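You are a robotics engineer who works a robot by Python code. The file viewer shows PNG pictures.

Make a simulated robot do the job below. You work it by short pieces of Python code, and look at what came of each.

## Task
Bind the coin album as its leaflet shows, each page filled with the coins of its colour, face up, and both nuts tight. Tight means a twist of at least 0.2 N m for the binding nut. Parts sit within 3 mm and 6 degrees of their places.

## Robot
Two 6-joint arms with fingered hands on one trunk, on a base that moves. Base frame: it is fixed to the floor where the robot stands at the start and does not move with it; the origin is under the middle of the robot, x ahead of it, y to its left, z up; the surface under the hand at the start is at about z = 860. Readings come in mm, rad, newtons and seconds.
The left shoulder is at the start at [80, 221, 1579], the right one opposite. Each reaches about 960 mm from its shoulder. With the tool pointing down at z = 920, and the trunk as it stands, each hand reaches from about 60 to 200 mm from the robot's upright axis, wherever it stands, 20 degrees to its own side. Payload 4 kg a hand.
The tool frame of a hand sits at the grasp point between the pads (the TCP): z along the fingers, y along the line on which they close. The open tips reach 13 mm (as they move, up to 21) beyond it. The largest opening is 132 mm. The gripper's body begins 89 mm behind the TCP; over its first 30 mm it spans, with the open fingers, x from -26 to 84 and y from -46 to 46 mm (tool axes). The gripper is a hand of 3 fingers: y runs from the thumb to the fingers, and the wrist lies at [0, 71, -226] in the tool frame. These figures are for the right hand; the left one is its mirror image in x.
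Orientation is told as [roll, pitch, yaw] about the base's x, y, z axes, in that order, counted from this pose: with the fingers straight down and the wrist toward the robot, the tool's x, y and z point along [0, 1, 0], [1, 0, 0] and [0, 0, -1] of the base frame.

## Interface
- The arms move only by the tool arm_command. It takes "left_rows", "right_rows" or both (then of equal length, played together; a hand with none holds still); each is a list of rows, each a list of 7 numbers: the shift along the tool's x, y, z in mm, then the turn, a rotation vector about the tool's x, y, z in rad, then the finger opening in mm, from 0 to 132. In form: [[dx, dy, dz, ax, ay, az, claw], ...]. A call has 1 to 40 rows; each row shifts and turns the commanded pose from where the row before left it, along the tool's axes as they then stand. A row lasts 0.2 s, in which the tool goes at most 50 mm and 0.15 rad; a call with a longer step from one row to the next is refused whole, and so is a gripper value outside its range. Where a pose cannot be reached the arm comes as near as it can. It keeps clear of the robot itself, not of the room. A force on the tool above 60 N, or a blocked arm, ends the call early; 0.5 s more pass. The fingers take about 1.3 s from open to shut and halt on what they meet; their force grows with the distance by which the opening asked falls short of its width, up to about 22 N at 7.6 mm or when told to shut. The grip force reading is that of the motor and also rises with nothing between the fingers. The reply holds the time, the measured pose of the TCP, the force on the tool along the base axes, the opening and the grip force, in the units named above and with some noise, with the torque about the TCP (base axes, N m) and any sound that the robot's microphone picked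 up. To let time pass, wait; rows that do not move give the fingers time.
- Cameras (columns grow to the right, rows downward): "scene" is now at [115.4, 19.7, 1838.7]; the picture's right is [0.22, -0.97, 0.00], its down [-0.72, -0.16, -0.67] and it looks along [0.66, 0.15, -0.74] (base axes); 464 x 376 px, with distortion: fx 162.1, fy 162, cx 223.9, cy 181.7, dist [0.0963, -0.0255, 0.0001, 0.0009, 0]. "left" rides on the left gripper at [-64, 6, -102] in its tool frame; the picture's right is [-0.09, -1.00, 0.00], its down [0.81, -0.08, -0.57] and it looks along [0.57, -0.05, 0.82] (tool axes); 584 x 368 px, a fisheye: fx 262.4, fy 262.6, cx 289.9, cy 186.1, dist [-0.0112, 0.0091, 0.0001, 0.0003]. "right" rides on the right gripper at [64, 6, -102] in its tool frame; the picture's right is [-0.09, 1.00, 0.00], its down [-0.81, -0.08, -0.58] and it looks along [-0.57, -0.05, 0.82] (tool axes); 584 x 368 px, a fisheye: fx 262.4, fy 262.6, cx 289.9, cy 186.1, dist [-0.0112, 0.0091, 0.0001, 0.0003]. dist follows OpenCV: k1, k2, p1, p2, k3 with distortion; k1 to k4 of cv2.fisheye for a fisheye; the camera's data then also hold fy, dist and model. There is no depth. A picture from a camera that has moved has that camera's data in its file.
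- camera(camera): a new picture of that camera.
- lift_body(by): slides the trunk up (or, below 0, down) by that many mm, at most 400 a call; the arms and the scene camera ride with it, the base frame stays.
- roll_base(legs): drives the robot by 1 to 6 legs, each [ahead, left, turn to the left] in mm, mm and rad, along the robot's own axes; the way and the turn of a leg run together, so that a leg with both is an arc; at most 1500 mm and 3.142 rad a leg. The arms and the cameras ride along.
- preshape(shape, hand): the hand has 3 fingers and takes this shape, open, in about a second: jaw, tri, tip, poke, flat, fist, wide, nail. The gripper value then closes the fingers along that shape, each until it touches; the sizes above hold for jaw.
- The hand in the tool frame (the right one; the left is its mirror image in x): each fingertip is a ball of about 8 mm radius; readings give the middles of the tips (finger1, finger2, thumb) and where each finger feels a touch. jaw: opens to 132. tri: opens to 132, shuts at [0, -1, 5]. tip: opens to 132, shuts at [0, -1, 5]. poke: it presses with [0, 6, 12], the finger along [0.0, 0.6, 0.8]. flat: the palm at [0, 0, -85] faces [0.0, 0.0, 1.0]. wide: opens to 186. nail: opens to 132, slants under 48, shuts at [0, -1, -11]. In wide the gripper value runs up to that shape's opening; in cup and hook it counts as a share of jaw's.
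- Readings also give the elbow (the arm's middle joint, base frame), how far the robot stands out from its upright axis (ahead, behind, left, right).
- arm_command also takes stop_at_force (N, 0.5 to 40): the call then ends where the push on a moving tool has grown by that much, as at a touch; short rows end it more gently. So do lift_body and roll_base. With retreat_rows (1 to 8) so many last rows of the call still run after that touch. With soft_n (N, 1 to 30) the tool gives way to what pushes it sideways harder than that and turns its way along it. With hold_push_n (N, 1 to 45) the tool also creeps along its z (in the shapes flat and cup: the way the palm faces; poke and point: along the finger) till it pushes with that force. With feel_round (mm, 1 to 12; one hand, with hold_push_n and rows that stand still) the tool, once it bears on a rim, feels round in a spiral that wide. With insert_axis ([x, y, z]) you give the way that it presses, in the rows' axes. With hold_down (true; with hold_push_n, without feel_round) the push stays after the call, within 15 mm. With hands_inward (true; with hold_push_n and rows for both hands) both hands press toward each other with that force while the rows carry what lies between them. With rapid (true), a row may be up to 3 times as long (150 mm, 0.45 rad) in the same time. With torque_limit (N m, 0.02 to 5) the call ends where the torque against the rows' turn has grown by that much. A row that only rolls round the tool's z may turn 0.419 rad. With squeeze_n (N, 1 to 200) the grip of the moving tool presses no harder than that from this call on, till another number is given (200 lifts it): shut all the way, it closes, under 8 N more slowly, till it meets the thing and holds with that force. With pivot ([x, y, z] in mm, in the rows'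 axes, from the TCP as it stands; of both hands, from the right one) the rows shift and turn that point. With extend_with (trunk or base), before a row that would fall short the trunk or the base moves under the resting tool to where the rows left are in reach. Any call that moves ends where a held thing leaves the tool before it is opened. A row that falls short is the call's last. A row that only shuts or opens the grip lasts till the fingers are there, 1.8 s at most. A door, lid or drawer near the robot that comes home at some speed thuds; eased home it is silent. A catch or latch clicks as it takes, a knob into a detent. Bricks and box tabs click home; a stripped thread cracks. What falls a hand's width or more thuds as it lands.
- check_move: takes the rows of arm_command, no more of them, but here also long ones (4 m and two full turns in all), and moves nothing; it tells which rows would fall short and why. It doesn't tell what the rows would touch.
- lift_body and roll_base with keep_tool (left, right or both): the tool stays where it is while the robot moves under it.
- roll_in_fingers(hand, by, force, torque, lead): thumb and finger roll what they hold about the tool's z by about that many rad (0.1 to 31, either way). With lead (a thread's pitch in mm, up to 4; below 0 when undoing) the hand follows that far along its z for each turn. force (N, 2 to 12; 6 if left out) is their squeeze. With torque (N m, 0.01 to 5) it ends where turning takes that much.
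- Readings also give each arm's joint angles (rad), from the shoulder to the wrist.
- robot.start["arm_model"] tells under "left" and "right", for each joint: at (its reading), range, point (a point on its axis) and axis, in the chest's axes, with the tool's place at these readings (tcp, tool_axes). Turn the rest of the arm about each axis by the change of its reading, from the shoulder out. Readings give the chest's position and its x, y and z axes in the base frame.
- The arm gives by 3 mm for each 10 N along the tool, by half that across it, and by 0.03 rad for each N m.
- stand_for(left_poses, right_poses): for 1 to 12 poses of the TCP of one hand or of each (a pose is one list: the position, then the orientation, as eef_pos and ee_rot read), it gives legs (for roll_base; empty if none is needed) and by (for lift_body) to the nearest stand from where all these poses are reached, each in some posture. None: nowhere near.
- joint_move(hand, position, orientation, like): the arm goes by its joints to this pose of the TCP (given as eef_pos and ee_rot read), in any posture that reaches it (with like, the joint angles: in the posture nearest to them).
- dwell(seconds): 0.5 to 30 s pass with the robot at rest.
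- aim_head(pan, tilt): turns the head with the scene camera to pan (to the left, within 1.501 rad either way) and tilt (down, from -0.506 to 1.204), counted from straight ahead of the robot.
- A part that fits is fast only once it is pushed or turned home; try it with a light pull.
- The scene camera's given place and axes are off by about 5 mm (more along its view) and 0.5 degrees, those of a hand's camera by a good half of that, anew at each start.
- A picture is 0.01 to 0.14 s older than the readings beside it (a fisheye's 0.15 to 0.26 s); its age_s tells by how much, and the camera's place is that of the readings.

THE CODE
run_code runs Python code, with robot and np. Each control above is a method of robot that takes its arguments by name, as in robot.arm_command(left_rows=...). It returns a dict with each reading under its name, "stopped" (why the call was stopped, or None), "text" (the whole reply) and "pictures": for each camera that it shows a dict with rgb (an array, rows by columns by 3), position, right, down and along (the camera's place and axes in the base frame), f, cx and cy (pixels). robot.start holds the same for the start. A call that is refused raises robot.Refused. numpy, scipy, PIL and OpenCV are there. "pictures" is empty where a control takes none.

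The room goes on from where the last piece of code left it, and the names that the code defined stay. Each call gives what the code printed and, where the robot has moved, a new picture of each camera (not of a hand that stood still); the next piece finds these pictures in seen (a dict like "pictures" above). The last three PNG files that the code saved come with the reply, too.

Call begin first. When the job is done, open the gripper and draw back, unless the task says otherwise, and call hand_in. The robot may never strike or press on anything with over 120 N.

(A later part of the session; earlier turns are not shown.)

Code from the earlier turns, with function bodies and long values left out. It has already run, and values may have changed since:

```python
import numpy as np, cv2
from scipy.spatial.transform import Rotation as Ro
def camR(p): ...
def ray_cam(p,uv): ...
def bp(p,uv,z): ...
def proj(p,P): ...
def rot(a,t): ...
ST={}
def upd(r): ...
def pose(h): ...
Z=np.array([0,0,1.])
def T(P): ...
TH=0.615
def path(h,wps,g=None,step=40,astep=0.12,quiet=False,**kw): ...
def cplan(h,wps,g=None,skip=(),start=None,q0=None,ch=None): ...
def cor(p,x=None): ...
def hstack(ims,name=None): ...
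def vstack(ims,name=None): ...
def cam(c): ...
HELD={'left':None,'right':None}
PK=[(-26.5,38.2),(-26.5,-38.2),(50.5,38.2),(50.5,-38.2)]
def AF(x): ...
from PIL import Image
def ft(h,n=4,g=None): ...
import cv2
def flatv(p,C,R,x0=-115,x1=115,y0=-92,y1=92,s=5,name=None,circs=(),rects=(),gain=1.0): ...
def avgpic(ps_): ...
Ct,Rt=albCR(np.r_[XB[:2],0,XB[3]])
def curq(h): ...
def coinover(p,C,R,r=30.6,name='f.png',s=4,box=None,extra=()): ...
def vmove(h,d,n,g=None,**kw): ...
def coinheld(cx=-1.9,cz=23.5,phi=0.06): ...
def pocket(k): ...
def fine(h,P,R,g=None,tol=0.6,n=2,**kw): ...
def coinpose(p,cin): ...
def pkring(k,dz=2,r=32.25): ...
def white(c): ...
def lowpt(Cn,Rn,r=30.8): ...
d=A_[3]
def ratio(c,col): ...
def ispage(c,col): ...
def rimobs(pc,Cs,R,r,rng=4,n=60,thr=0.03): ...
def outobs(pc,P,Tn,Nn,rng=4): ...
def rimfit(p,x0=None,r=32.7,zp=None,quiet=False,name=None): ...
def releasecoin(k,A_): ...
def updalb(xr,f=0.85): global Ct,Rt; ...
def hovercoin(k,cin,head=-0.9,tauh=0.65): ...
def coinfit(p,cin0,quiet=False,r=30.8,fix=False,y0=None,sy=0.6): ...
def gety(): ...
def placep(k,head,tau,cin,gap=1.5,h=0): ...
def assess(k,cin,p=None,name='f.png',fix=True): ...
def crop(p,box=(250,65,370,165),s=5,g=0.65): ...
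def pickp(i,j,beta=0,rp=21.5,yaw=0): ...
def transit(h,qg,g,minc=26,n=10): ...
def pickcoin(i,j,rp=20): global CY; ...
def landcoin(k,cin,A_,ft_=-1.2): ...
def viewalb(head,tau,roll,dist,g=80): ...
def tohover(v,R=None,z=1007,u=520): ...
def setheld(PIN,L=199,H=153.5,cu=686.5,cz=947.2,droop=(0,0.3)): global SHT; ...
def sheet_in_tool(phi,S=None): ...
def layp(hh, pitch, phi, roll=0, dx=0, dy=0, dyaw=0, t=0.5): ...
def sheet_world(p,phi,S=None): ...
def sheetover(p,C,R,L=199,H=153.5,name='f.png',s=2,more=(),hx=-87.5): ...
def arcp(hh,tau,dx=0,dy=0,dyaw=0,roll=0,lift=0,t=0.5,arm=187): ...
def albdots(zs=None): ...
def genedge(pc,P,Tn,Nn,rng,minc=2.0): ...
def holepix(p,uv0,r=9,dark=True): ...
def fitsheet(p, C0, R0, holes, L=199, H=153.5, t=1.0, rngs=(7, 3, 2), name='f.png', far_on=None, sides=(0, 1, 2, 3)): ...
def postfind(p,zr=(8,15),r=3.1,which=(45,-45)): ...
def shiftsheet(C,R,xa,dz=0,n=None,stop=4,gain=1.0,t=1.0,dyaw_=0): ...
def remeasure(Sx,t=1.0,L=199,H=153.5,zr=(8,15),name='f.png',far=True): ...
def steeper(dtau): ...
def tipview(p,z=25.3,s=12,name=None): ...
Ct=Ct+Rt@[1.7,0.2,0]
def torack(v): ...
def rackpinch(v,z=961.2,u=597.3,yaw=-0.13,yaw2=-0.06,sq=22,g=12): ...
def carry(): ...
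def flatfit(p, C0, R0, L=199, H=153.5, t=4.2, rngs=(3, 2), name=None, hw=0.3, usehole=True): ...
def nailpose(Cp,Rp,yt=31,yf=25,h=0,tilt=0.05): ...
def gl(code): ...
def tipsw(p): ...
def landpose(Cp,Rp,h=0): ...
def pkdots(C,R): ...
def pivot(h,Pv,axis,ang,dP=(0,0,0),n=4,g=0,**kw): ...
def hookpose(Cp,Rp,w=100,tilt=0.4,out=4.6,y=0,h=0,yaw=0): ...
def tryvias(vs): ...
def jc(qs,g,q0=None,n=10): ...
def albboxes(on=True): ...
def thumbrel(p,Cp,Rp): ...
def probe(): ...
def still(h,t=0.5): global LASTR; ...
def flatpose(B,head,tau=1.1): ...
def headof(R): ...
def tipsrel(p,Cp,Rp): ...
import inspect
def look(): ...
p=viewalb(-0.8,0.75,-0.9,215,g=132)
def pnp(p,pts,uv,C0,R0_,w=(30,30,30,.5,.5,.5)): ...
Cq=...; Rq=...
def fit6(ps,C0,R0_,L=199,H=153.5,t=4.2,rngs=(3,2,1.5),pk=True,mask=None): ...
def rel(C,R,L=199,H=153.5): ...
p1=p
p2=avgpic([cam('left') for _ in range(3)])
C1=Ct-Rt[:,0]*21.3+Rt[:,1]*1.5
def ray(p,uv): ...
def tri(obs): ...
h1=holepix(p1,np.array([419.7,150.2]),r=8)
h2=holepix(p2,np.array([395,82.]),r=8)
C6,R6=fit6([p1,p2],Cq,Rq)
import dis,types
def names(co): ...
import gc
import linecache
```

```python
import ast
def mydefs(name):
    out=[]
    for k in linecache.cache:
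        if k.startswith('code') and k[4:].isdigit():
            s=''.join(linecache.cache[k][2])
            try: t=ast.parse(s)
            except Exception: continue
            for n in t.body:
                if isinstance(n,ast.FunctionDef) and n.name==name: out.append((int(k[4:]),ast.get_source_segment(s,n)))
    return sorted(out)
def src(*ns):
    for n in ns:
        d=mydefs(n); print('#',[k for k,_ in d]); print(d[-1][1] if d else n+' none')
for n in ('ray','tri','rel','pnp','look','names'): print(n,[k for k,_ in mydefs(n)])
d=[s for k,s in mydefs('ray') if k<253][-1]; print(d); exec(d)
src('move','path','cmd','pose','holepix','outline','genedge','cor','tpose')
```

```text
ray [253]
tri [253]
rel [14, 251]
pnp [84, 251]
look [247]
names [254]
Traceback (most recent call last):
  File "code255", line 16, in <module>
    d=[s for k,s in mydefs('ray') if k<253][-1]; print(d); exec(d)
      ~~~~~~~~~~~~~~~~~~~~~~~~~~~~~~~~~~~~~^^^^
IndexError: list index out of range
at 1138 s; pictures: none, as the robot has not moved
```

```python
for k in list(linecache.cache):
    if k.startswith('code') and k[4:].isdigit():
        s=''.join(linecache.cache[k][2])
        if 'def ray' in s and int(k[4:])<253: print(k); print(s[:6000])
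for k,s in mydefs('rel')[:1]+mydefs('pnp')[:1]: print(k,s)
```

```text
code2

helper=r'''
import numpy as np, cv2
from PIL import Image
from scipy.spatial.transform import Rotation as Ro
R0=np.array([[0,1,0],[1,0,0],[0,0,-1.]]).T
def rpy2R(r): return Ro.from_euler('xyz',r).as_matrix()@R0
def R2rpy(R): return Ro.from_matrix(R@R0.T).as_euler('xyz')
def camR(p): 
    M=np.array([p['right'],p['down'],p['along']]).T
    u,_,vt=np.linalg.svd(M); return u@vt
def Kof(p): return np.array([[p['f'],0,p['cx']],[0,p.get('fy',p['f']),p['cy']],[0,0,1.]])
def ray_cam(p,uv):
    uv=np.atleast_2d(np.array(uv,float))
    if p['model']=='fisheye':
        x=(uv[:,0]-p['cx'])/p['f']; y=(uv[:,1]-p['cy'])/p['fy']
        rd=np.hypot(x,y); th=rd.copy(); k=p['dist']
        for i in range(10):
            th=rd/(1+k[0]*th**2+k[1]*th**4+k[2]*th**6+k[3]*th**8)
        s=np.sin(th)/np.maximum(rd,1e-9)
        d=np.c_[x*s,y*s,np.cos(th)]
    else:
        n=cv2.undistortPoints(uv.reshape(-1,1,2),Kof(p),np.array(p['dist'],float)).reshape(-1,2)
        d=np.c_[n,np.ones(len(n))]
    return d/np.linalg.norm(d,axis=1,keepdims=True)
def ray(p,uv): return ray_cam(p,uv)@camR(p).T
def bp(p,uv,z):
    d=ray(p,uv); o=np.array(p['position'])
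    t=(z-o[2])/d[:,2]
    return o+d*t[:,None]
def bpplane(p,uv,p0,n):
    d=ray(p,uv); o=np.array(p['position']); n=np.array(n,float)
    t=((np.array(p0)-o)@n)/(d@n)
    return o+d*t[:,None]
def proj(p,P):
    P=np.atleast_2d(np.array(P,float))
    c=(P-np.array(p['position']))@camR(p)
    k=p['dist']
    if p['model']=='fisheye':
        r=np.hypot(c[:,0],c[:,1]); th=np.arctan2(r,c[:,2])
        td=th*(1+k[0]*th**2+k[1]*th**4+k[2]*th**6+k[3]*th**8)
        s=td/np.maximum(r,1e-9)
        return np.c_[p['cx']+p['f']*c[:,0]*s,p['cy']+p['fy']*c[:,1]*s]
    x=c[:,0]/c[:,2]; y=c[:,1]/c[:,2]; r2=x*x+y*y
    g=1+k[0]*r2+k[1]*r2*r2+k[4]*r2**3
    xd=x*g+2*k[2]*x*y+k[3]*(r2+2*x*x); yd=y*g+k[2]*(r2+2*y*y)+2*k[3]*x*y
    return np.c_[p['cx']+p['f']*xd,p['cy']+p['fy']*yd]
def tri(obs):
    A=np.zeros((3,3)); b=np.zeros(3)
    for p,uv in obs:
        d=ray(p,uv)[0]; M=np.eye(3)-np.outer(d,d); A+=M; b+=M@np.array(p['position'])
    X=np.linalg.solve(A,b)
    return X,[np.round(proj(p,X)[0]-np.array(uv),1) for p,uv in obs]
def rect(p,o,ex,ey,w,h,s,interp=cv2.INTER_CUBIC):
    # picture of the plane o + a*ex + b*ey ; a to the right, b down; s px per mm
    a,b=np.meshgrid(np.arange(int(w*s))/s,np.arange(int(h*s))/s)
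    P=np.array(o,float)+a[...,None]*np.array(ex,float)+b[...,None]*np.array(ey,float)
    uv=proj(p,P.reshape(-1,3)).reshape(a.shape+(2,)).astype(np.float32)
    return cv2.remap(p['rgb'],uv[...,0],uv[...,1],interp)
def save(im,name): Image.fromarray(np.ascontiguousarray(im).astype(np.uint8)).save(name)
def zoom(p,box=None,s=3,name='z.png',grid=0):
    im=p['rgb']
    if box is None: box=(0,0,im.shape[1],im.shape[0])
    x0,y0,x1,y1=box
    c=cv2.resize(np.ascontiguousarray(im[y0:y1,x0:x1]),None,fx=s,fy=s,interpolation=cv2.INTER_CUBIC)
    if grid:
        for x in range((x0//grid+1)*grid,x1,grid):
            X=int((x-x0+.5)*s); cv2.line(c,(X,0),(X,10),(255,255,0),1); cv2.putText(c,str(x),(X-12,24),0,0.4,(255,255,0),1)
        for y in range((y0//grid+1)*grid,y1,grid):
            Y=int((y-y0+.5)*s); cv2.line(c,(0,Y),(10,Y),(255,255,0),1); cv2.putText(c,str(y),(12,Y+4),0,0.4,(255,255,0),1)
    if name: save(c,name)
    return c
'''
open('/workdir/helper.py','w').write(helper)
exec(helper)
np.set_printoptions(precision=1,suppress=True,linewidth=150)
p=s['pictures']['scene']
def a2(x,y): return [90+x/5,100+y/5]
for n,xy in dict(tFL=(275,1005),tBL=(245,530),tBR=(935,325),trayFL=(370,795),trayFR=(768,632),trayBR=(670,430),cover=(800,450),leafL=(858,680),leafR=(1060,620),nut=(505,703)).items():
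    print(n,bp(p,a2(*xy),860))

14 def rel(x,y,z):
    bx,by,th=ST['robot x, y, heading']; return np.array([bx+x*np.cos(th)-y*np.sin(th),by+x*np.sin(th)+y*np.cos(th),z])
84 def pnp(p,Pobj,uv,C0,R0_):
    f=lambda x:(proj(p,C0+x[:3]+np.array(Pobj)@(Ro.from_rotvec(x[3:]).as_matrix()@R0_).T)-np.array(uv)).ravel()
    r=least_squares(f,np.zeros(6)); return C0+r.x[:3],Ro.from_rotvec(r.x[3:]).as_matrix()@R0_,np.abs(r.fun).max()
at 1138 s; pictures: none, as the robot has not moved
```

```python
def ray(p,uv): return ray_cam(p,uv)@camR(p).T
def tri(obs):
    A=np.zeros((3,3)); b=np.zeros(3)
    for p,uv in obs:
        d=ray(p,uv)[0]; M=np.eye(3)-np.outer(d,d); A+=M; b+=M@np.array(p['position'])
    X=np.linalg.solve(A,b)
    return X,[np.round(proj(p,X)[0]-np.array(uv),1) for p,uv in obs]
X,e=tri([(cor(p1),h1),(cor(p2),h2)]); print(Rt.T@(X-C1),e)
C6,R6=fit6([p1,p2],Cq,Rq); rel(C6,R6)
print([np.round(Rt.T@(np.array(cor(q)['position'])-C1)) for q in (p1,p2)])
vstack([hstack([crop(p1,(405,150,455,195),12,0.8),crop(p2,(382,80,432,125),12,0.8)]),hstack([crop(p2,(288,170,338,215),12,0.8),crop(p,(288,170,338,215),12,0.8)])],'a.png');
```

```text
[-72.9  -48.91  15.66] [array([-1. ,  0.3]), array([ 0.9, -0.3])]
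fit6 [-0.63  0.87  0.91 -0.24 -0.13  0.37] [(np.int64(86), [False, True]), (np.int64(43), [True, True])] 0.74
holeL [-94.5  43.   19.1] holeR [-95.  -47.   19.6] farL [92.4 73.7  8.7] farR [ 91.5 -79.8   9.6] 
[array([-92., -11., 182.]), array([-136.,   14.,  181.])]
at 1138 s; pictures: a.png
```

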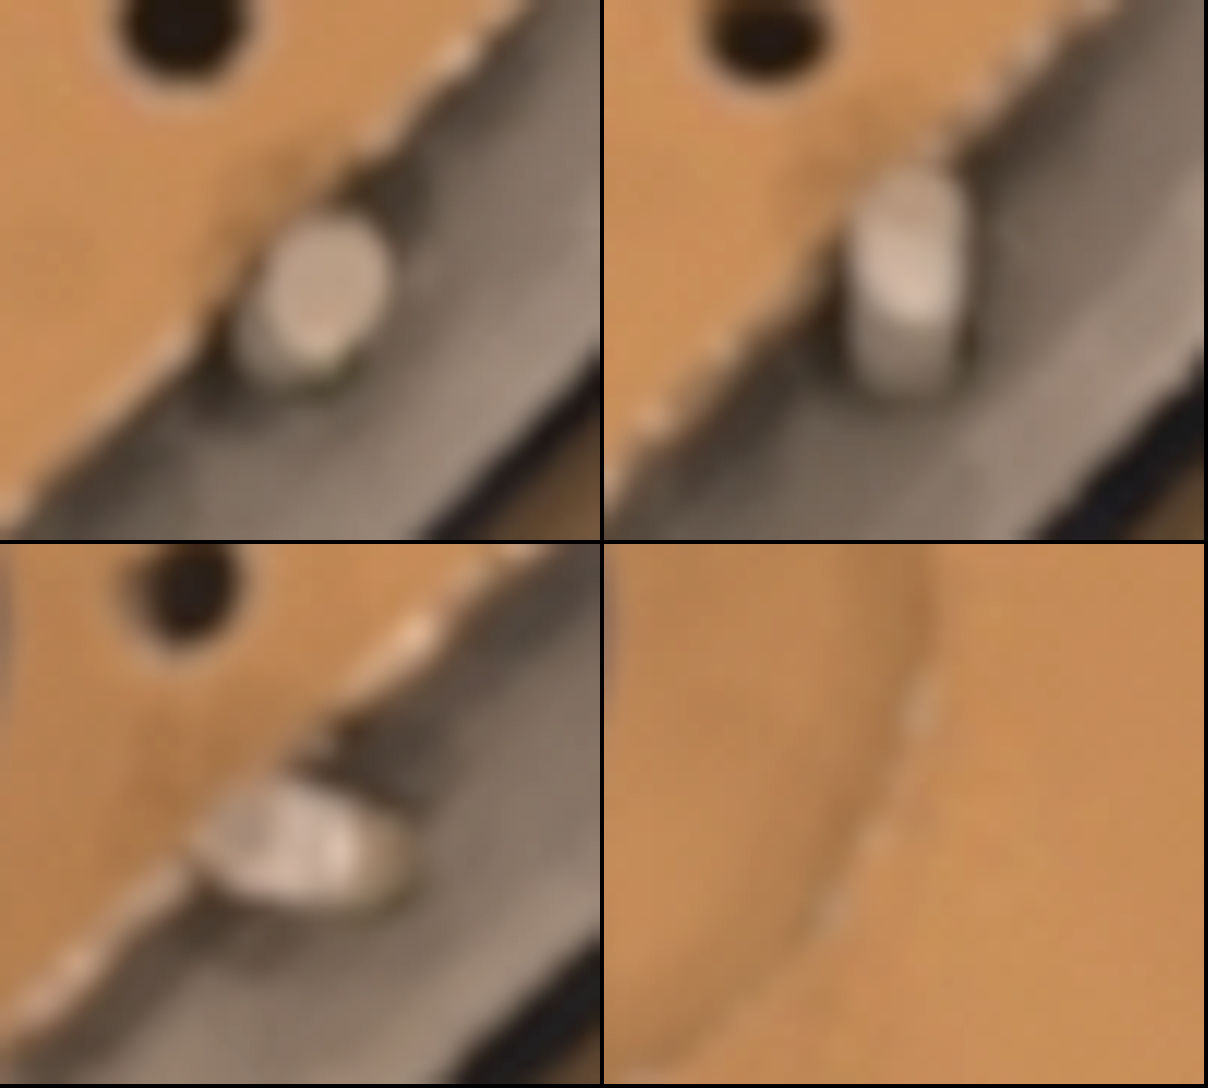

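```python
for q,uv in ((p2,(307.9,193.3)),(p2,(407,96.6)),(p1,(431.6,172.8))):
    print(np.round(Rt.T@(bp(cor(q),[uv],864.8+25.3)[0]-C1),1))
for q,uv in ((p2,(288+365/12-.5,170+(860-544)/12-.5)),(p2,(382+(905-604)/12-.5,80+350/12-.5))):
    print('foot',np.round(Rt.T@(bp(cor(q),[uv],864.8+5.4)[0]-C1),1))
hstack([flatv(q,C1+Z*5.4,Rt,-115,125,-95,95,s=3,circs=[(-87.5,45,3),(-87.5,-45,3)],rects=[(199,153.5)],gain=1.3) for q in (p1,p2)],'b.png');
src('albboxes','updalb','cplan','clear')
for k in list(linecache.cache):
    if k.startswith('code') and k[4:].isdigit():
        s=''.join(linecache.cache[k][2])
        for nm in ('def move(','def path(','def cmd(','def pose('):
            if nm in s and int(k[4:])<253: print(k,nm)
```

```text
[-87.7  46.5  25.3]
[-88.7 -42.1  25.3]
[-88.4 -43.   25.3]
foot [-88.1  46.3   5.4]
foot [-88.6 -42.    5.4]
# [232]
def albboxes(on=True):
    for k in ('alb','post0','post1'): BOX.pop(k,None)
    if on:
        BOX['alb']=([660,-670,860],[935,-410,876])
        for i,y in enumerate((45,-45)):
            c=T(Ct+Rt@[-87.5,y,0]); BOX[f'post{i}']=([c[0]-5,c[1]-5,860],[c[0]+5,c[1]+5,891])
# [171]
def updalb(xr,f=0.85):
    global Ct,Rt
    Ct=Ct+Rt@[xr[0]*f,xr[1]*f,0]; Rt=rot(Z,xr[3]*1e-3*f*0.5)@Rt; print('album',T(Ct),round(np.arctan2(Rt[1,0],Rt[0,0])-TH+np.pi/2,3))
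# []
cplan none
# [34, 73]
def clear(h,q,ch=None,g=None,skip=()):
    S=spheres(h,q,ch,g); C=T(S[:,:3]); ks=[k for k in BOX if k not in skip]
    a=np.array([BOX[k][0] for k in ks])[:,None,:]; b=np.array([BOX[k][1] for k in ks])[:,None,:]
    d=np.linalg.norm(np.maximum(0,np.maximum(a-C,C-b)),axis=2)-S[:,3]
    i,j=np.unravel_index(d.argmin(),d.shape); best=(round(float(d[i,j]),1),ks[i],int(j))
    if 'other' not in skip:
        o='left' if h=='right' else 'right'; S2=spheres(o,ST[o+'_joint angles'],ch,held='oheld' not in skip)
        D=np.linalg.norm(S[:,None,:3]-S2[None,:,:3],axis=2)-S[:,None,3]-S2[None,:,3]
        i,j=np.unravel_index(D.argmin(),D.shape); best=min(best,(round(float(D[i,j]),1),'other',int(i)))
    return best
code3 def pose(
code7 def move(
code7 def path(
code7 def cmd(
at 1138 s; pictures: b.png
```

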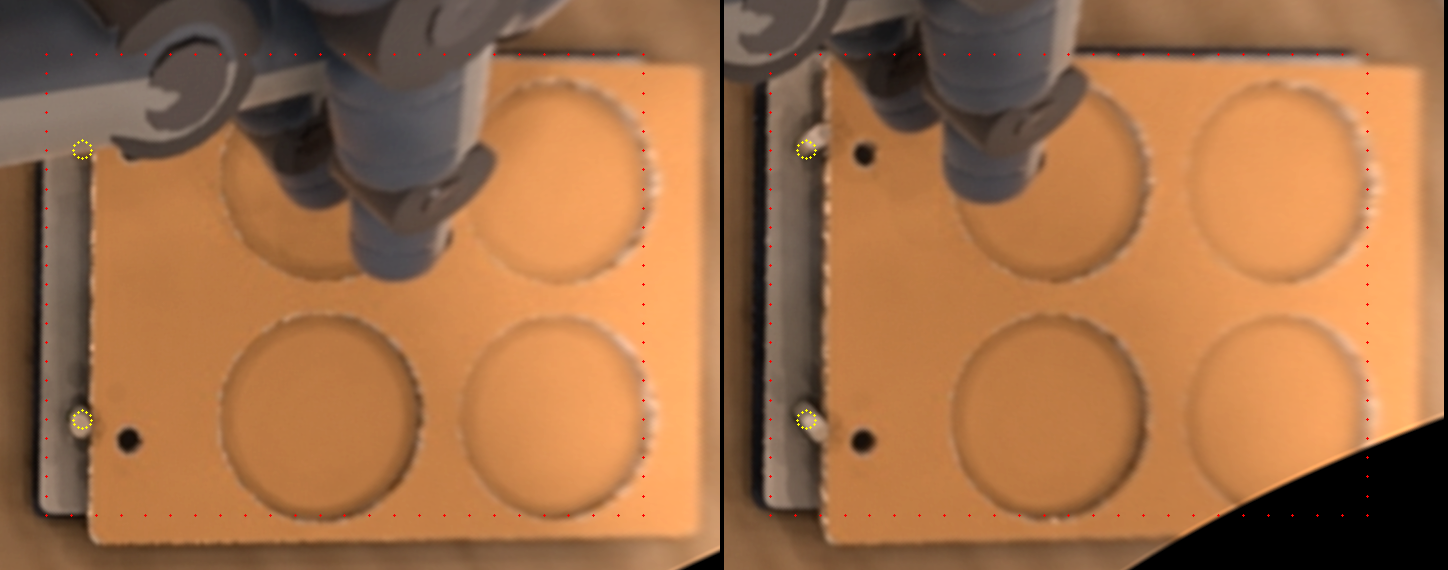

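```python
Ct=C1+Rt@[-0.7,1.9,0]; Rt=rot(Z,-0.008)@Rt; albboxes(); Cp,Rp_=C6,R6; rel(Cp,Rp_); print(T(Ct))
FTIP=np.array([0,8.3,13.8])
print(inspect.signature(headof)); hd=np.arctan2(Rt[1,0],Rt[0,0])-TH; print(hd)
B=Cp+Rp_@[99.5-1,2,8+25]
P,R=flatpose(B,hd+0.03,0.98)
res=cplan('left',[(P+Z*30,R),(P,R)],g=132,skip=('alb',)); print(res)
```

```text
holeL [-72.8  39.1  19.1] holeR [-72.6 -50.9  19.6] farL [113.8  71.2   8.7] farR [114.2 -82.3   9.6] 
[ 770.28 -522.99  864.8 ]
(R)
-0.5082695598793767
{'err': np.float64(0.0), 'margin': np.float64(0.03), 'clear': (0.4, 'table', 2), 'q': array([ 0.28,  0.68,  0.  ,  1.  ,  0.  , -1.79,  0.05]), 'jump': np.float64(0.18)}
at 1138 s; pictures: none, as the robot has not moved
```

```python
HELD['left']=None
P,R=flatpose(B,hd+0.03,1.02)
res=cplan('left',[(P+Z*40,R),(P,R)],g=10,skip=('alb',)); print(res)
P2,_=flatpose(B-Z*30-Rt[:,0]*15,hd+0.03,1.02); print(cplan('left',[(P,R),(P2,R)],g=10,skip=('alb',)))
path('left',[(P+Z*40,R),(P,R)],g=132,quiet=True); print(fine('left',P,R,g=132))
p=still('left'); print(tipsrel(p,Cp,Rp_),ST['left_fingertips'])
sheetover(p,Cp,Rp_,name='a.png',more=[tipsw(p),np.array([Ct+Rt@[-87.5,45,z] for z in (5.4,15,25.3)])]);
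```

```text
{'err': np.float64(0.1), 'margin': np.float64(0.0), 'clear': (23.4, 'leaf13', 24), 'q': array([ 0.28,  0.72,  0.  ,  0.94,  0.01, -1.81,  0.04]), 'jump': np.float64(0.19)}
{'err': np.float64(0.0), 'margin': np.float64(0.05), 'clear': (5.3, 'table', 2), 'q': array([ 0.28,  0.67,  0.  ,  0.95,  0.01, -1.76,  0.05]), 'jump': np.float64(0.22)}
[-0.3  -0.93 -1.03]
[[ -2.11 -12.1   32.94]
 [ -3.6   13.07  32.98]] [[-12.9, 7.6, 14.4], [12.3, 7.0, 13.9], [0.1, 40.4, -11.9]]
at 1142 s; pictures: scene, left, a.png
```

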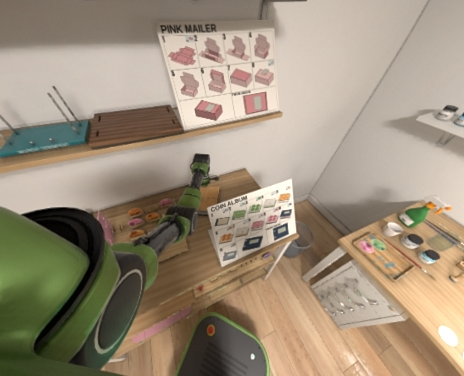

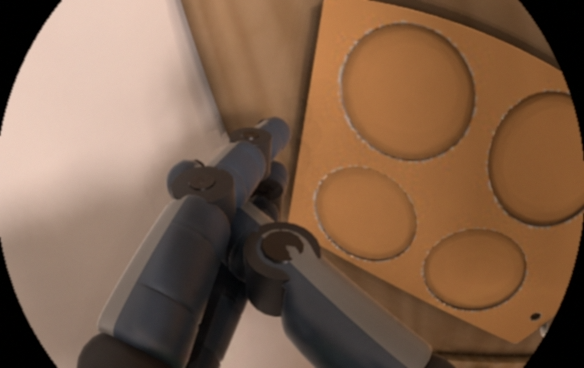

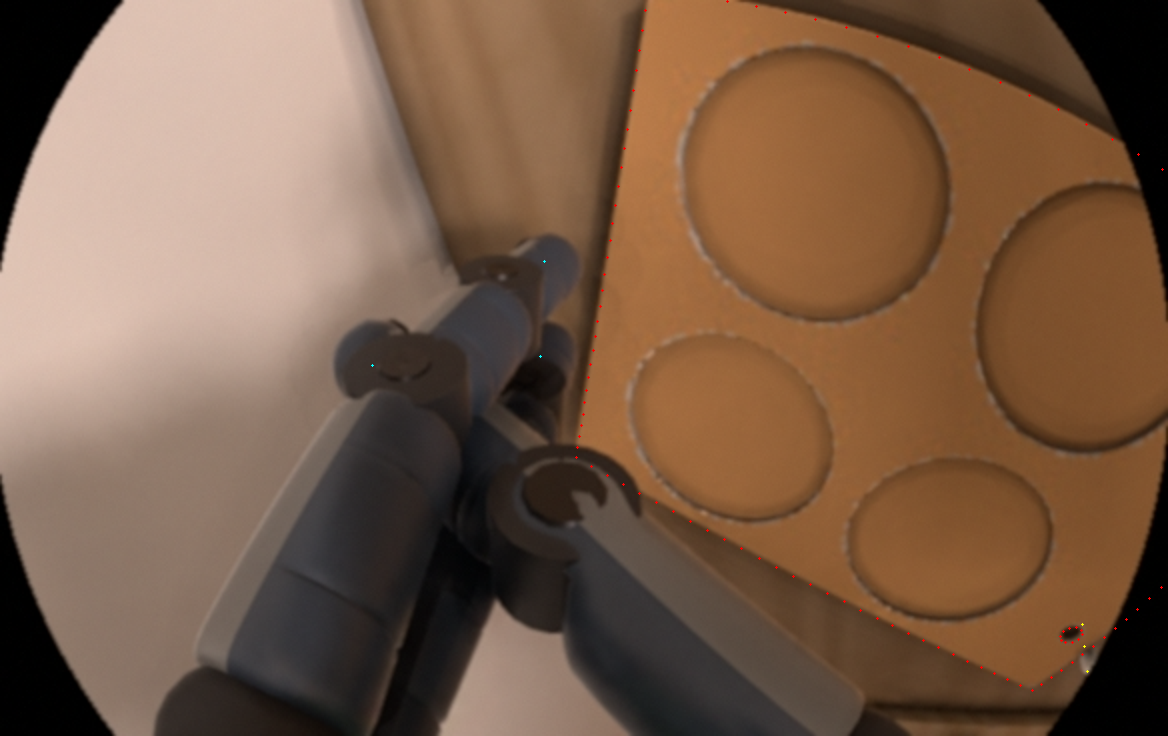

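```python
from scipy.ndimage import gaussian_filter, map_coordinates
from scipy.optimize import minimize
def hpimg(p,s1=0.7,s2=3.0):
    g=np.log(p['rgb'].astype(float).mean(2)+5); return gaussian_filter(g,s1)-gaussian_filter(g,s2)
def validmask(p):
    im=gaussian_filter(p['rgb'].astype(float),(1,1,0)); m=(im[...,0]>1.2*im[...,2])&(im.sum(2)>90)
    m=cv2.erode(m.astype(np.uint8),np.ones((7,7),np.uint8)); return m>0
def mktemp(p,C,R,L=199,H=153.5,excl=None):
    X,Y=np.meshgrid(np.arange(-L/2-3,L/2+3,1.),np.arange(-H/2-3,H/2+3,1.)); X=X.ravel();Y=Y.ravel()
    d=np.min([np.abs(np.hypot(X-a,Y-b)-32.7) for a,b in PK]+[np.abs(np.abs(X)-L/2),np.abs(np.abs(Y)-H/2)]+[np.abs(np.hypot(X+87.5,Y-y)-2) for y in (45,-45)],0)
    k=d<3; Q=np.c_[X[k],Y[k],np.zeros(k.sum())]; uv=proj(cor(p),C+Q@R.T)
    ok=(map_coordinates(validmask(p).astype(float),uv.T[::-1],order=0)>0.5)&~occl(uv); 
    return Q[ok],map_coordinates(hpimg(p),uv[ok].T[::-1],order=1)
FPOLY=np.array([(90,368),(160,165),(235,122),(275,110),(297,125),(296,215),(325,235),(330,262),(445,345),(470,368)],np.int32)
def occl(uv):
    m=np.zeros((368,584),np.uint8); cv2.fillPoly(m,[FPOLY],1); return map_coordinates(m,uv.T[::-1],order=0,cval=1)>0
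def pagepose(x,C,R):
    # shift x,y,z ; roll,pitch about the far edge ; yaw
    Pv=C+R@[84,0,0]; M=Ro.from_rotvec(Rt@np.array([x[3],x[4],x[5]])*1e-2).as_matrix()
    return Pv+M@(C-Pv)+Rt@x[:3],M@R
def track(p,C,R,TP,ss=(-4,-2,0,2),ths=(-6,-3,0,3,6,9,12,15,20),ys=(0,),quiet=False):
    Q,v=TP; pc=cor(p); hi=hpimg(p); lo=gaussian_filter(hi,1.2); vm=validmask(p).astype(float)
    vm[cv2.fillPoly(np.zeros((368,584),np.uint8),[FPOLY],1)>0]=0; vm=gaussian_filter(vm,1)
    def sc(x,im):
        C_,R_=pagepose(x,C,R); uv=proj(pc,C_+Q@R_.T).T[::-1]; w=map_coordinates(vm,uv,order=1); u=map_coordinates(im,uv,order=1)
        return -(w*u*v).sum()/np.sqrt((w*u*u).sum()*(w*v*v).sum()+1e-9)+2e-3*((x[2]/2)**2+(x[3]/1.5)**2)
    cs=sorted(((sc(np.array([s,y,0,0,t,0.]),lo),s,t,y) for s in ss for t in ths for y in ys))[:3]; bst=None
    for _,s,t,y in cs:
        x=np.array([s,y,0,0,t,0.])
        for im in (lo,hi):
            r=minimize(sc,x,args=(im,),method='Nelder-Mead',options=dict(initial_simplex=np.vstack([x,x+np.eye(6)*0.8]),xatol=0.03,fatol=1e-4,maxfev=500)); x=r.x
        if bst is None or r.fun<bst.fun: bst=r
    C_,R_=pagepose(bst.x,C,R)
    if not quiet: print('track',round(-bst.fun,2),'tilt',round(-R_[2,0],3),end=' '); rel(C_,R_)
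    return C_,R_
TP=mktemp(p,Cp,Rp_); print(len(TP[0]))
tr=tipsrel(p,Cp,Rp_).mean(0)
vmove('left',Rp_@np.array([-0.5-tr[0],0,11-tr[2]]),5,g=132,quiet=True)
F0=ft('left',2)[0]
def look(**kw):
    global Cp,Rp_
    p=still('left'); F=np.array(LASTR.get('left_mean force',LASTR['left_contact_force']))-F0
    Cp,Rp_=track(p,Cp,Rp_,TP,**kw)
    print('   tips',np.round(tipsrel(p,Cp,Rp_),1).tolist(),'F(alb)',np.round(Rt.T@F,1),'tool',np.round(np.array(ST['left_fingertips'])[:2,1:].mean(0),1),'tcp',np.round(Rt.T@(pose('left')[0]-Ct),1))
    return p
p=look(); sheetover(p,Cp,Rp_,name='a.png',more=[tipsw(p)]);
```

```text
6600
track 0.94 tilt 0.054 holeL [-72.5  39.2  18.6] holeR [-72.2 -50.8  18.8] farL [114.1  71.6   8.4] farR [114.6 -81.9   8.8] 
   tips [[-0.4, -12.1, 10.7], [-1.9, 13.1, 10.7]] F(alb) [-0.4 -0.8  0.2] tool [ 7.3 14.2] tcp [101.   -3.7  26.8]
at 1146 s; pictures: scene, left, a.png
```

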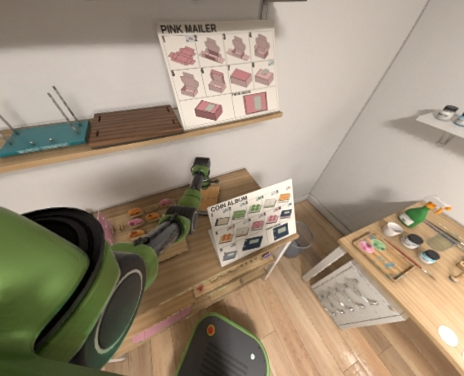

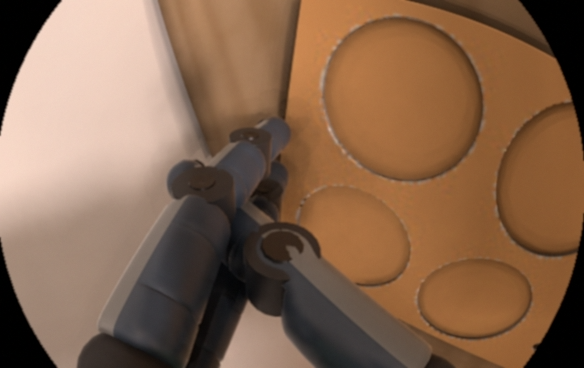

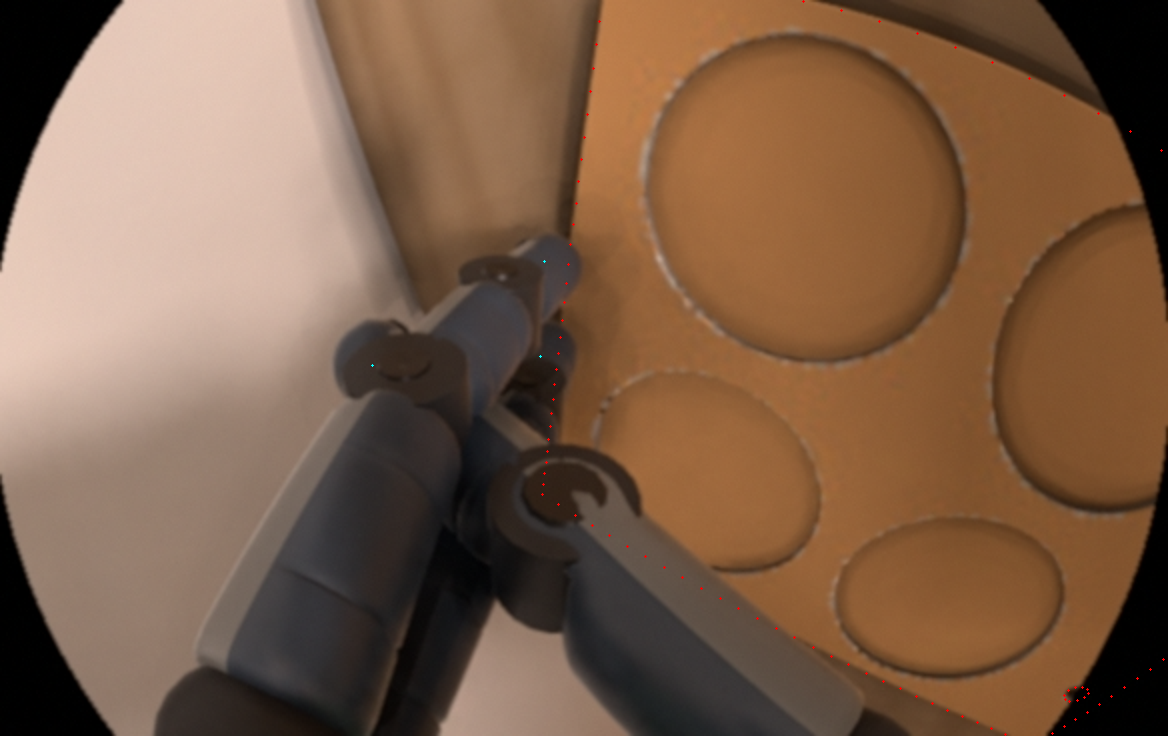

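```python
vmove('left',Rt@np.array([0.8,0,-3]),2,g=132,quiet=True); p=look()
for i in range(5):
    F=Rt.T@(np.array(LASTR['left_mean force'])-F0)
    if -Rp_[2,0]>0.15 or F[2]>9: break
    vmove('left',Rt@np.array([float(np.clip(0.2+0.4*F[0],-0.3,0.9)),0,-1.1]),2,g=132,quiet=True); p=look()
sheetover(p,Cp,Rp_,name='a.png',more=[tipsw(p)]);
```

```text
track 0.91 tilt 0.0 holeL [-71.4  40.    9.1] holeR [-71.4 -50.    9.4] farL [115.6  71.8   8.9] farR [115.6 -81.7   9.5] 
   tips [[1.3, -11.2, 8.4], [-3.6, 13.3, 6.9]] F(alb) [-0.7 -0.6  1.8] tool [ 6.4 13.6] tcp [101.7  -3.7  25. ]
track 0.58 tilt 0.05 holeL [-67.1  45.3  18.2] holeR [-69.9 -44.7  17.1] farL [120.6  71.3   9.3] farR [115.8 -82.1   7.5] 
   tips [[-2.7, -11.1, 8.0], [-6.5, 12.0, 6.2]] F(alb) [-0.5 -0.4  2.1] tool [ 7.6 14.2] tcp [100.   -3.5  23.4]
track 0.93 tilt 0.104 holeL [-65.9  49.3  26. ] holeR [-70.  -40.6  26.5] farL [121.3  72.4   6.4] farR [114.3 -81.    7.3] 
   tips [[-1.9, -11.1, 8.2], [-9.7, 12.2, 6.3]] F(alb) [ 0.1 -0.   3.6] tool [ 6.2 13.2] tcp [102.2  -5.   22.8]
track 0.93 tilt 0.076 holeL [-65.4  49.6  22.1] holeR [-69.7 -40.3  22.6] farL [122.4  72.3   7.7] farR [115.  -81.    8.4] 
   tips [[-1.3, -11.6, 7.3], [-6.5, 11.0, 6.2]] F(alb) [ 0.1 -0.3  3.8] tool [ 7.5 13.6] tcp [102.   -3.9  22.1]
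track 0.92 tilt 0.127 holeL [-65.   49.7  28.8] holeR [-69.2 -40.2  29.6] farL [121.8  72.3   4.8] farR [114.5 -81.    6.2] 
   tips [[-2.3, -10.9, 5.0], [-2.9, 13.1, 6.7]] F(alb) [ 0.6 -1.1  3.4] tool [ 8.5 15. ] tcp [102.8  -3.5  20.8]
track 0.91 tilt 0.209 holeL [-65.3  46.2  44.4] holeR [-68.5 -43.7  45.3] farL [118.6  71.1   5.1] farR [113.2 -82.3   6.6] 
   tips [[-0.8, -11.0, 8.2], [3.9, 13.3, 9.9]] F(alb) [ 0.3 -0.4  3.6] tool [12.2 14.8] tcp [102.5  -4.7  19.1]
at 1155 s; pictures: scene, left, a.png
```

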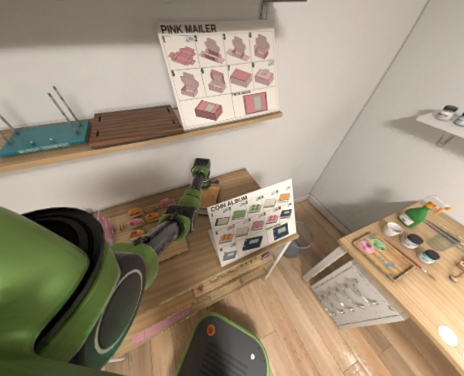

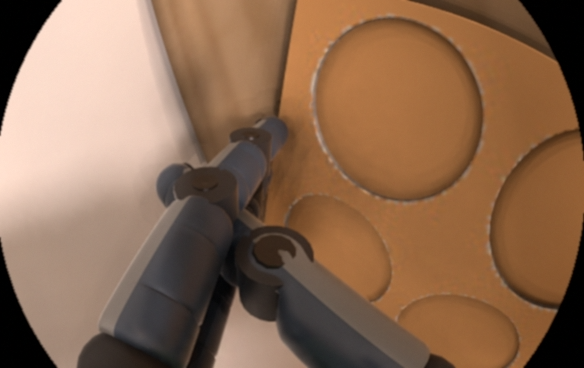

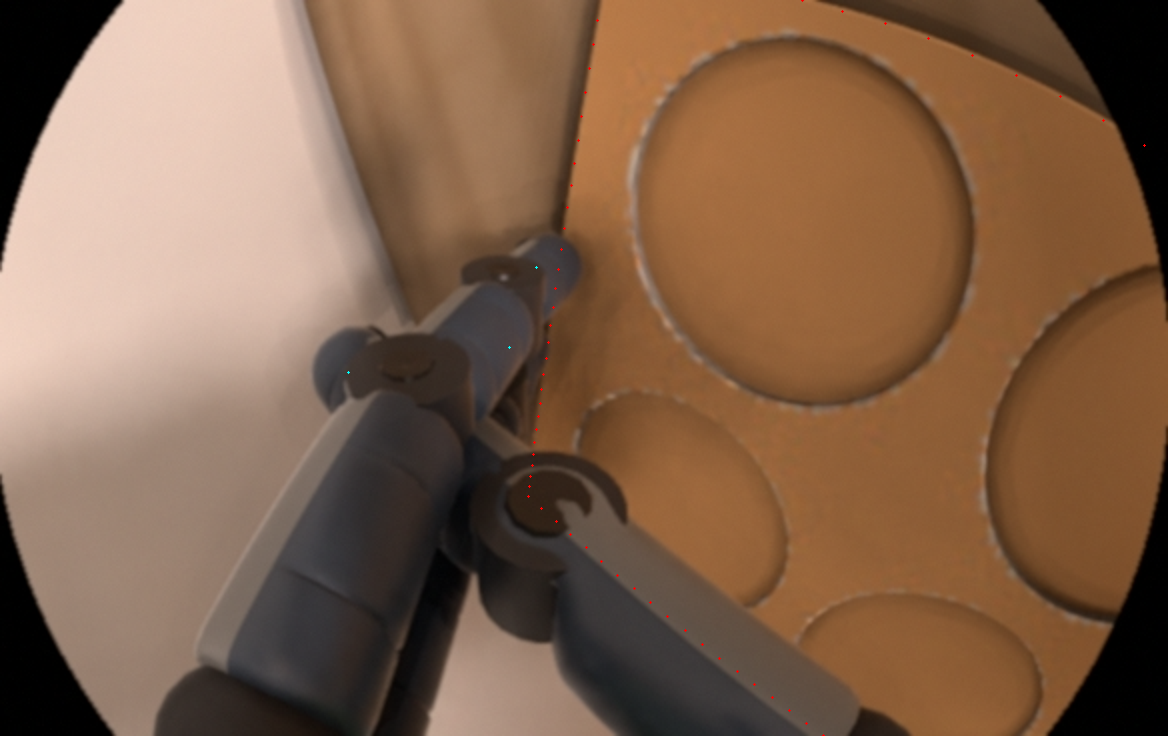

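```python
kw=dict(ss=(-4,-2,0,2),ths=(-12,-8,-4,0,4,8))
for i in range(3):
    vmove('left',Rt@np.array([-2,0,0]),2,g=132,quiet=True); p=look(**kw)
    if not 0.14<-Rp_[2,0]<0.33: break
sheetover(p,Cp,Rp_,name='a.png',more=[tipsw(p)]);
```

```text
track 0.88 tilt 0.306 holeL [-64.2  46.9  60.8] holeR [-66.5 -43.1  61.7] farL [114.6  73.3   3.2] farR [110.6 -80.1   4.8] 
   tips [[-2.5, -11.4, 7.5], [-5.0, 13.0, 6.3]] F(alb) [ 0.5 -0.9  6. ] tool [ 5.5 13.1] tcp [101.4  -3.   19.9]
track 0.92 tilt 0.183 holeL [-67.4  46.5  40.7] holeR [-70.1 -43.4  41.4] farL [117.3  72.5   6.2] farR [112.7 -80.9   7.3] 
   tips [[-1.9, -10.6, 6.9], [-1.1, 13.4, 7.4]] F(alb) [ 0.7 -0.3  4.5] tool [ 9.4 14.5] tcp [100.1  -2.8  20. ]
track 0.91 tilt 0.207 holeL [-68.1  44.6  44.7] holeR [-70.2 -45.3  45.3] farL [115.5  71.9   5.7] farR [112.  -81.5   6.8] 
   tips [[-3.1, -10.7, 7.3], [-5.1, 13.3, 6.9]] F(alb) [ 1.3 -0.6  6.9] tool [ 8.  13.8] tcp [98.5 -3.3 20.6]
at 1162 s; pictures: scene, left, a.png
```

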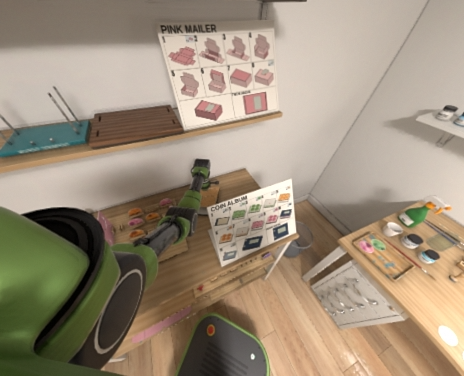

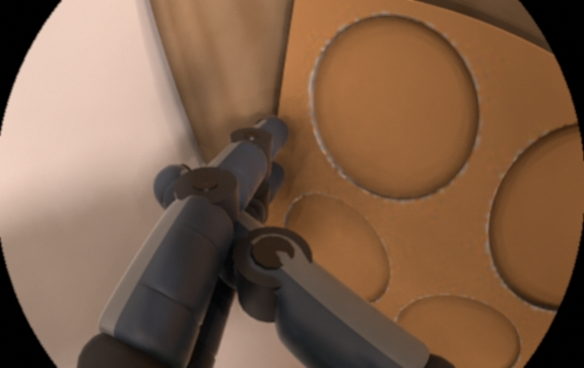

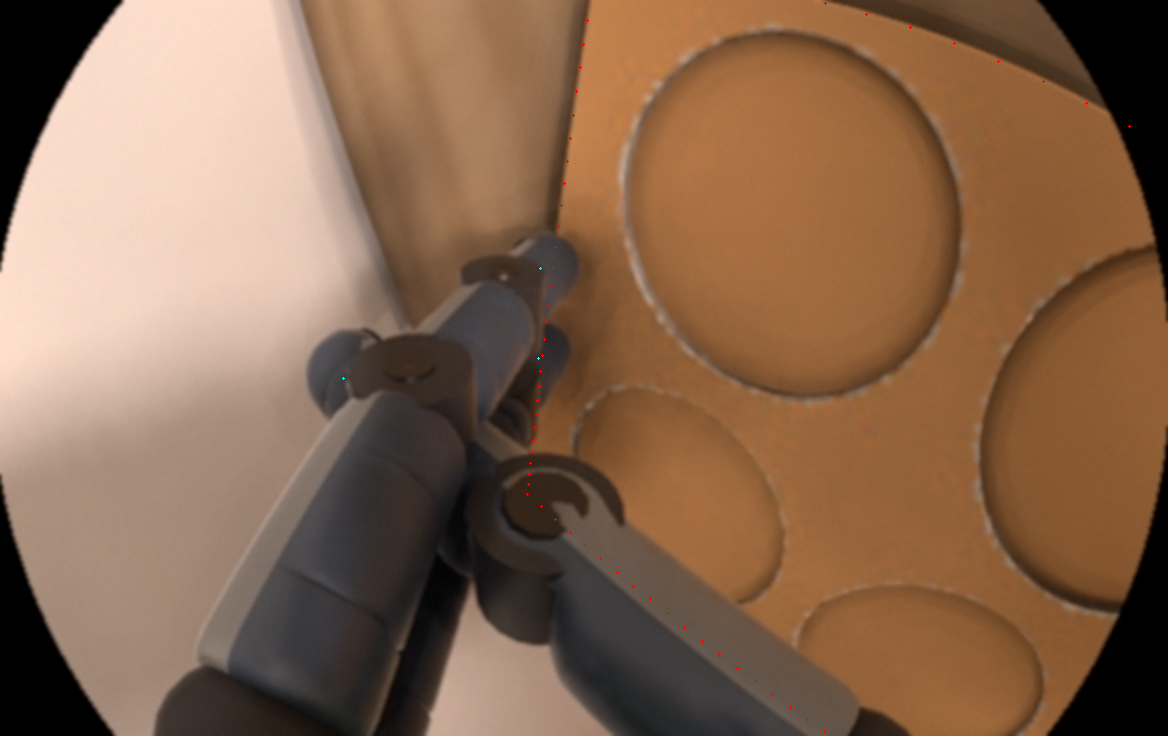

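```python
def holex(): return np.array([Rt.T@(Cp+Rp_@[-87.5,y,0]-Ct) for y in (45,-45)])
for i in range(4):
    th=-Rp_[2,0]; F=Rt.T@(np.array(LASTR['left_mean force'])-F0)
    dz=-0.6 if th<0.17 and F[2]<10 else (0.5 if th>0.27 else 0)
    vmove('left',Rt@np.array([-2,0,dz]),2,g=132,quiet=True); p=look(**kw)
    th=-Rp_[2,0]
    if not 0.13<th<0.36 or holex()[:,0].max()-183*(0.994-np.cos(th))<-78.5: break
sheetover(p,Cp,Rp_,name='a.png',more=[tipsw(p)]);
```

```text
track 0.92 tilt 0.109 holeL [-74.3  47.4  27.6] holeR [-77.3 -42.6  28.1] farL [112.5  72.8   7. ] farR [107.4 -80.6   7.9] 
   tips [[2.1, -10.5, 8.0], [-2.1, 13.0, 6.8]] F(alb) [ 1.9 -0.3  5.7] tool [ 9.7 14.3] tcp [94.8 -4.1 22.7]
at 1164 s; pictures: scene, left, a.png
```

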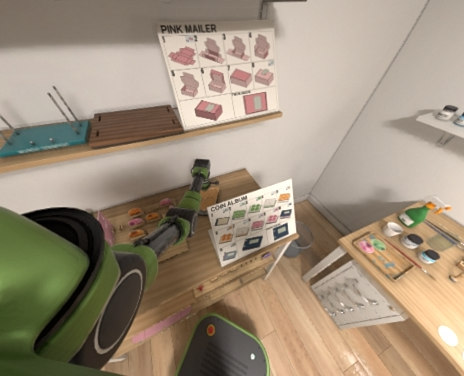

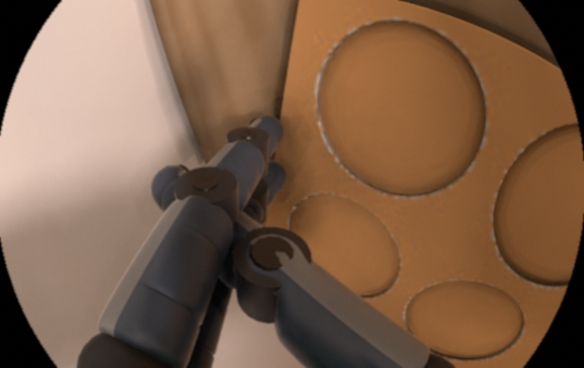

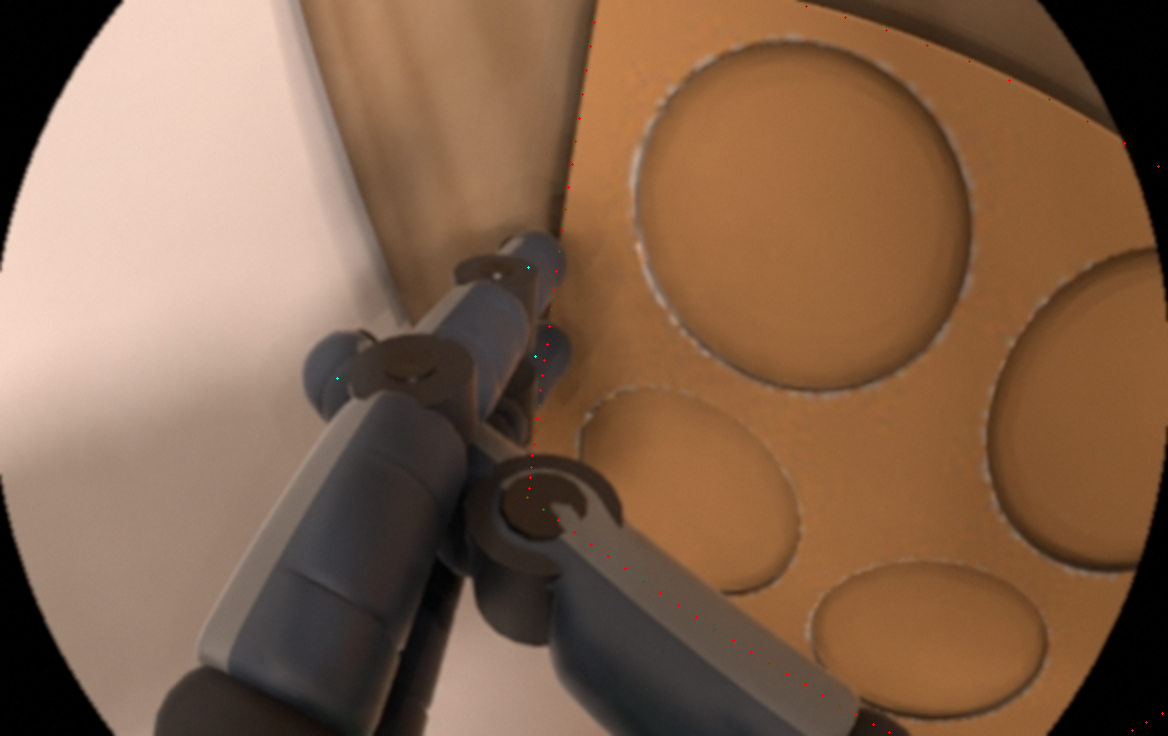

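```python
vmove('left',Rt@np.array([-0.3,0,-1.0]),2,g=132,quiet=True); p=look(**kw)
vmove('left',Rt@np.array([-2,0,-0.3]),2,g=132,quiet=True); p=look(**kw)
sheetover(p,Cp,Rp_,name='a.png',more=[tipsw(p)]);
```

```text
track 0.93 tilt 0.11 holeL [-77.   46.4  28.5] holeR [-79.2 -43.6  29.2] farL [109.5  73.5   7.6] farR [105.9 -79.9   8.9] 
   tips [[-2.1, -10.2, 6.3], [0.6, 12.8, 7.7]] F(alb) [-0.4 -0.6  7.2] tool [ 9.8 14.3] tcp [94.4 -3.5 21.2]
track 0.41 tilt 0.118 holeL [-89.2  36.   28.2] holeR [-84.5 -53.8  32.3] farL [94.6 76.5  4.8] farR [102.7 -76.7  11.7] 
   tips [[5.9, -17.3, 7.7], [-1.5, 6.9, 7.8]] F(alb) [ 2.8 -0.  11. ] tool [ 4.4 12.2] tcp [93.  -3.9 22.4]
at 1167 s; pictures: scene, left, a.png
```

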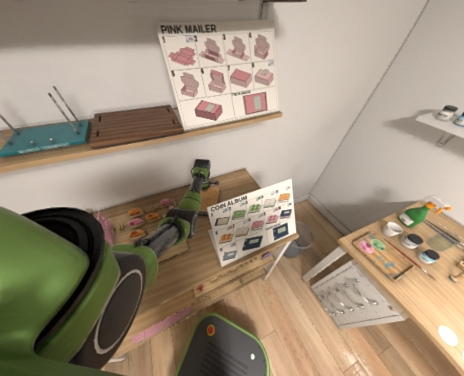

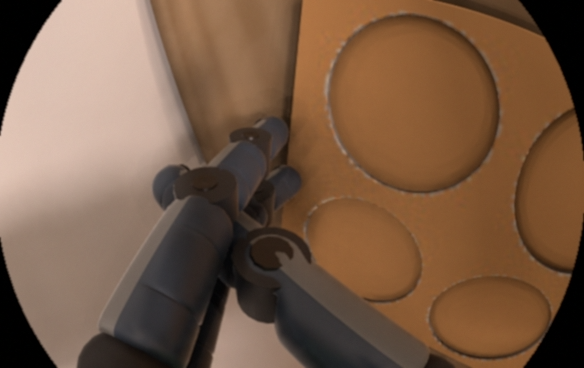

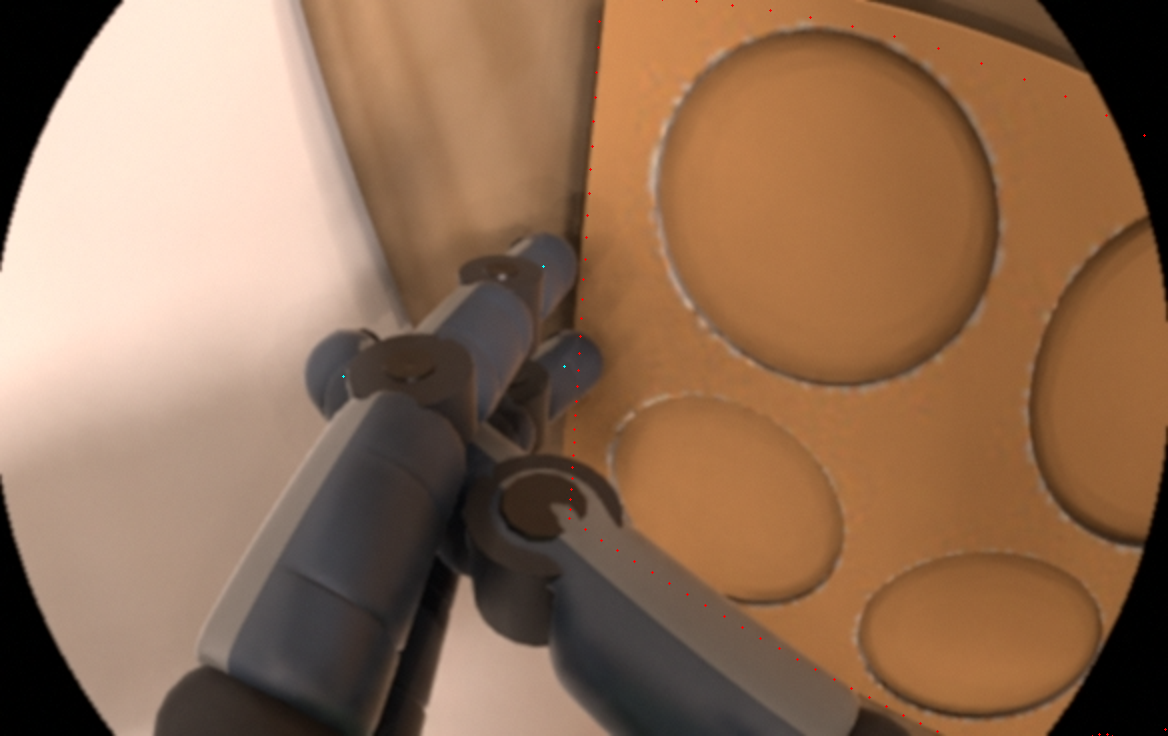

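```python
vmove('left',[0,0,16],5,g=132,quiet=True); vmove('left',[0,0,45],3,g=132,quiet=True)
p1=viewalb(-0.8,0.75,-0.9,215,g=132)
vmove('left',-Rt[:,0]*50+Rt[:,1]*25,4,g=132,quiet=True); upd(robot.dwell(seconds=0.5)); p2=avgpic([cam('left') for _ in range(3)])
Image.fromarray(p2['rgb']).resize((1752,1104),Image.BICUBIC).save('a.png')
hstack([flatv(q,Ct+Z*5.4,Rt,-125,125,-100,100,s=3,circs=[(-87.5,45,3),(-87.5,-45,3)],rects=[(199,153.5)],gain=1.3) for q in (p1,p2)],'b.png');
```

```text
Traceback (most recent call last):
  File "code266", line 2, in <module>
    p1=viewalb(-0.8,0.75,-0.9,215,g=132)
  File "code183", line 5, in viewalb
    res=cplan('left',[(P,Rr)],g=g,skip=()); assert res['err']<1 and res['clear'][0]>17,res
                                                   ^^^^^^^^^^^^^^^^^^^^^^^^^^^^^^^^^^^
AssertionError: {'err': np.float64(0.0), 'margin': np.float64(0.02), 'clear': (6.7, 'post1', 2), 'q': array([ 0.55,  0.1 ,  0.  ,  1.85,  0.66, -1.9 ,  0.37]), 'jump': np.float64(0.16)}
at 1170 s; pictures: scene, left
```

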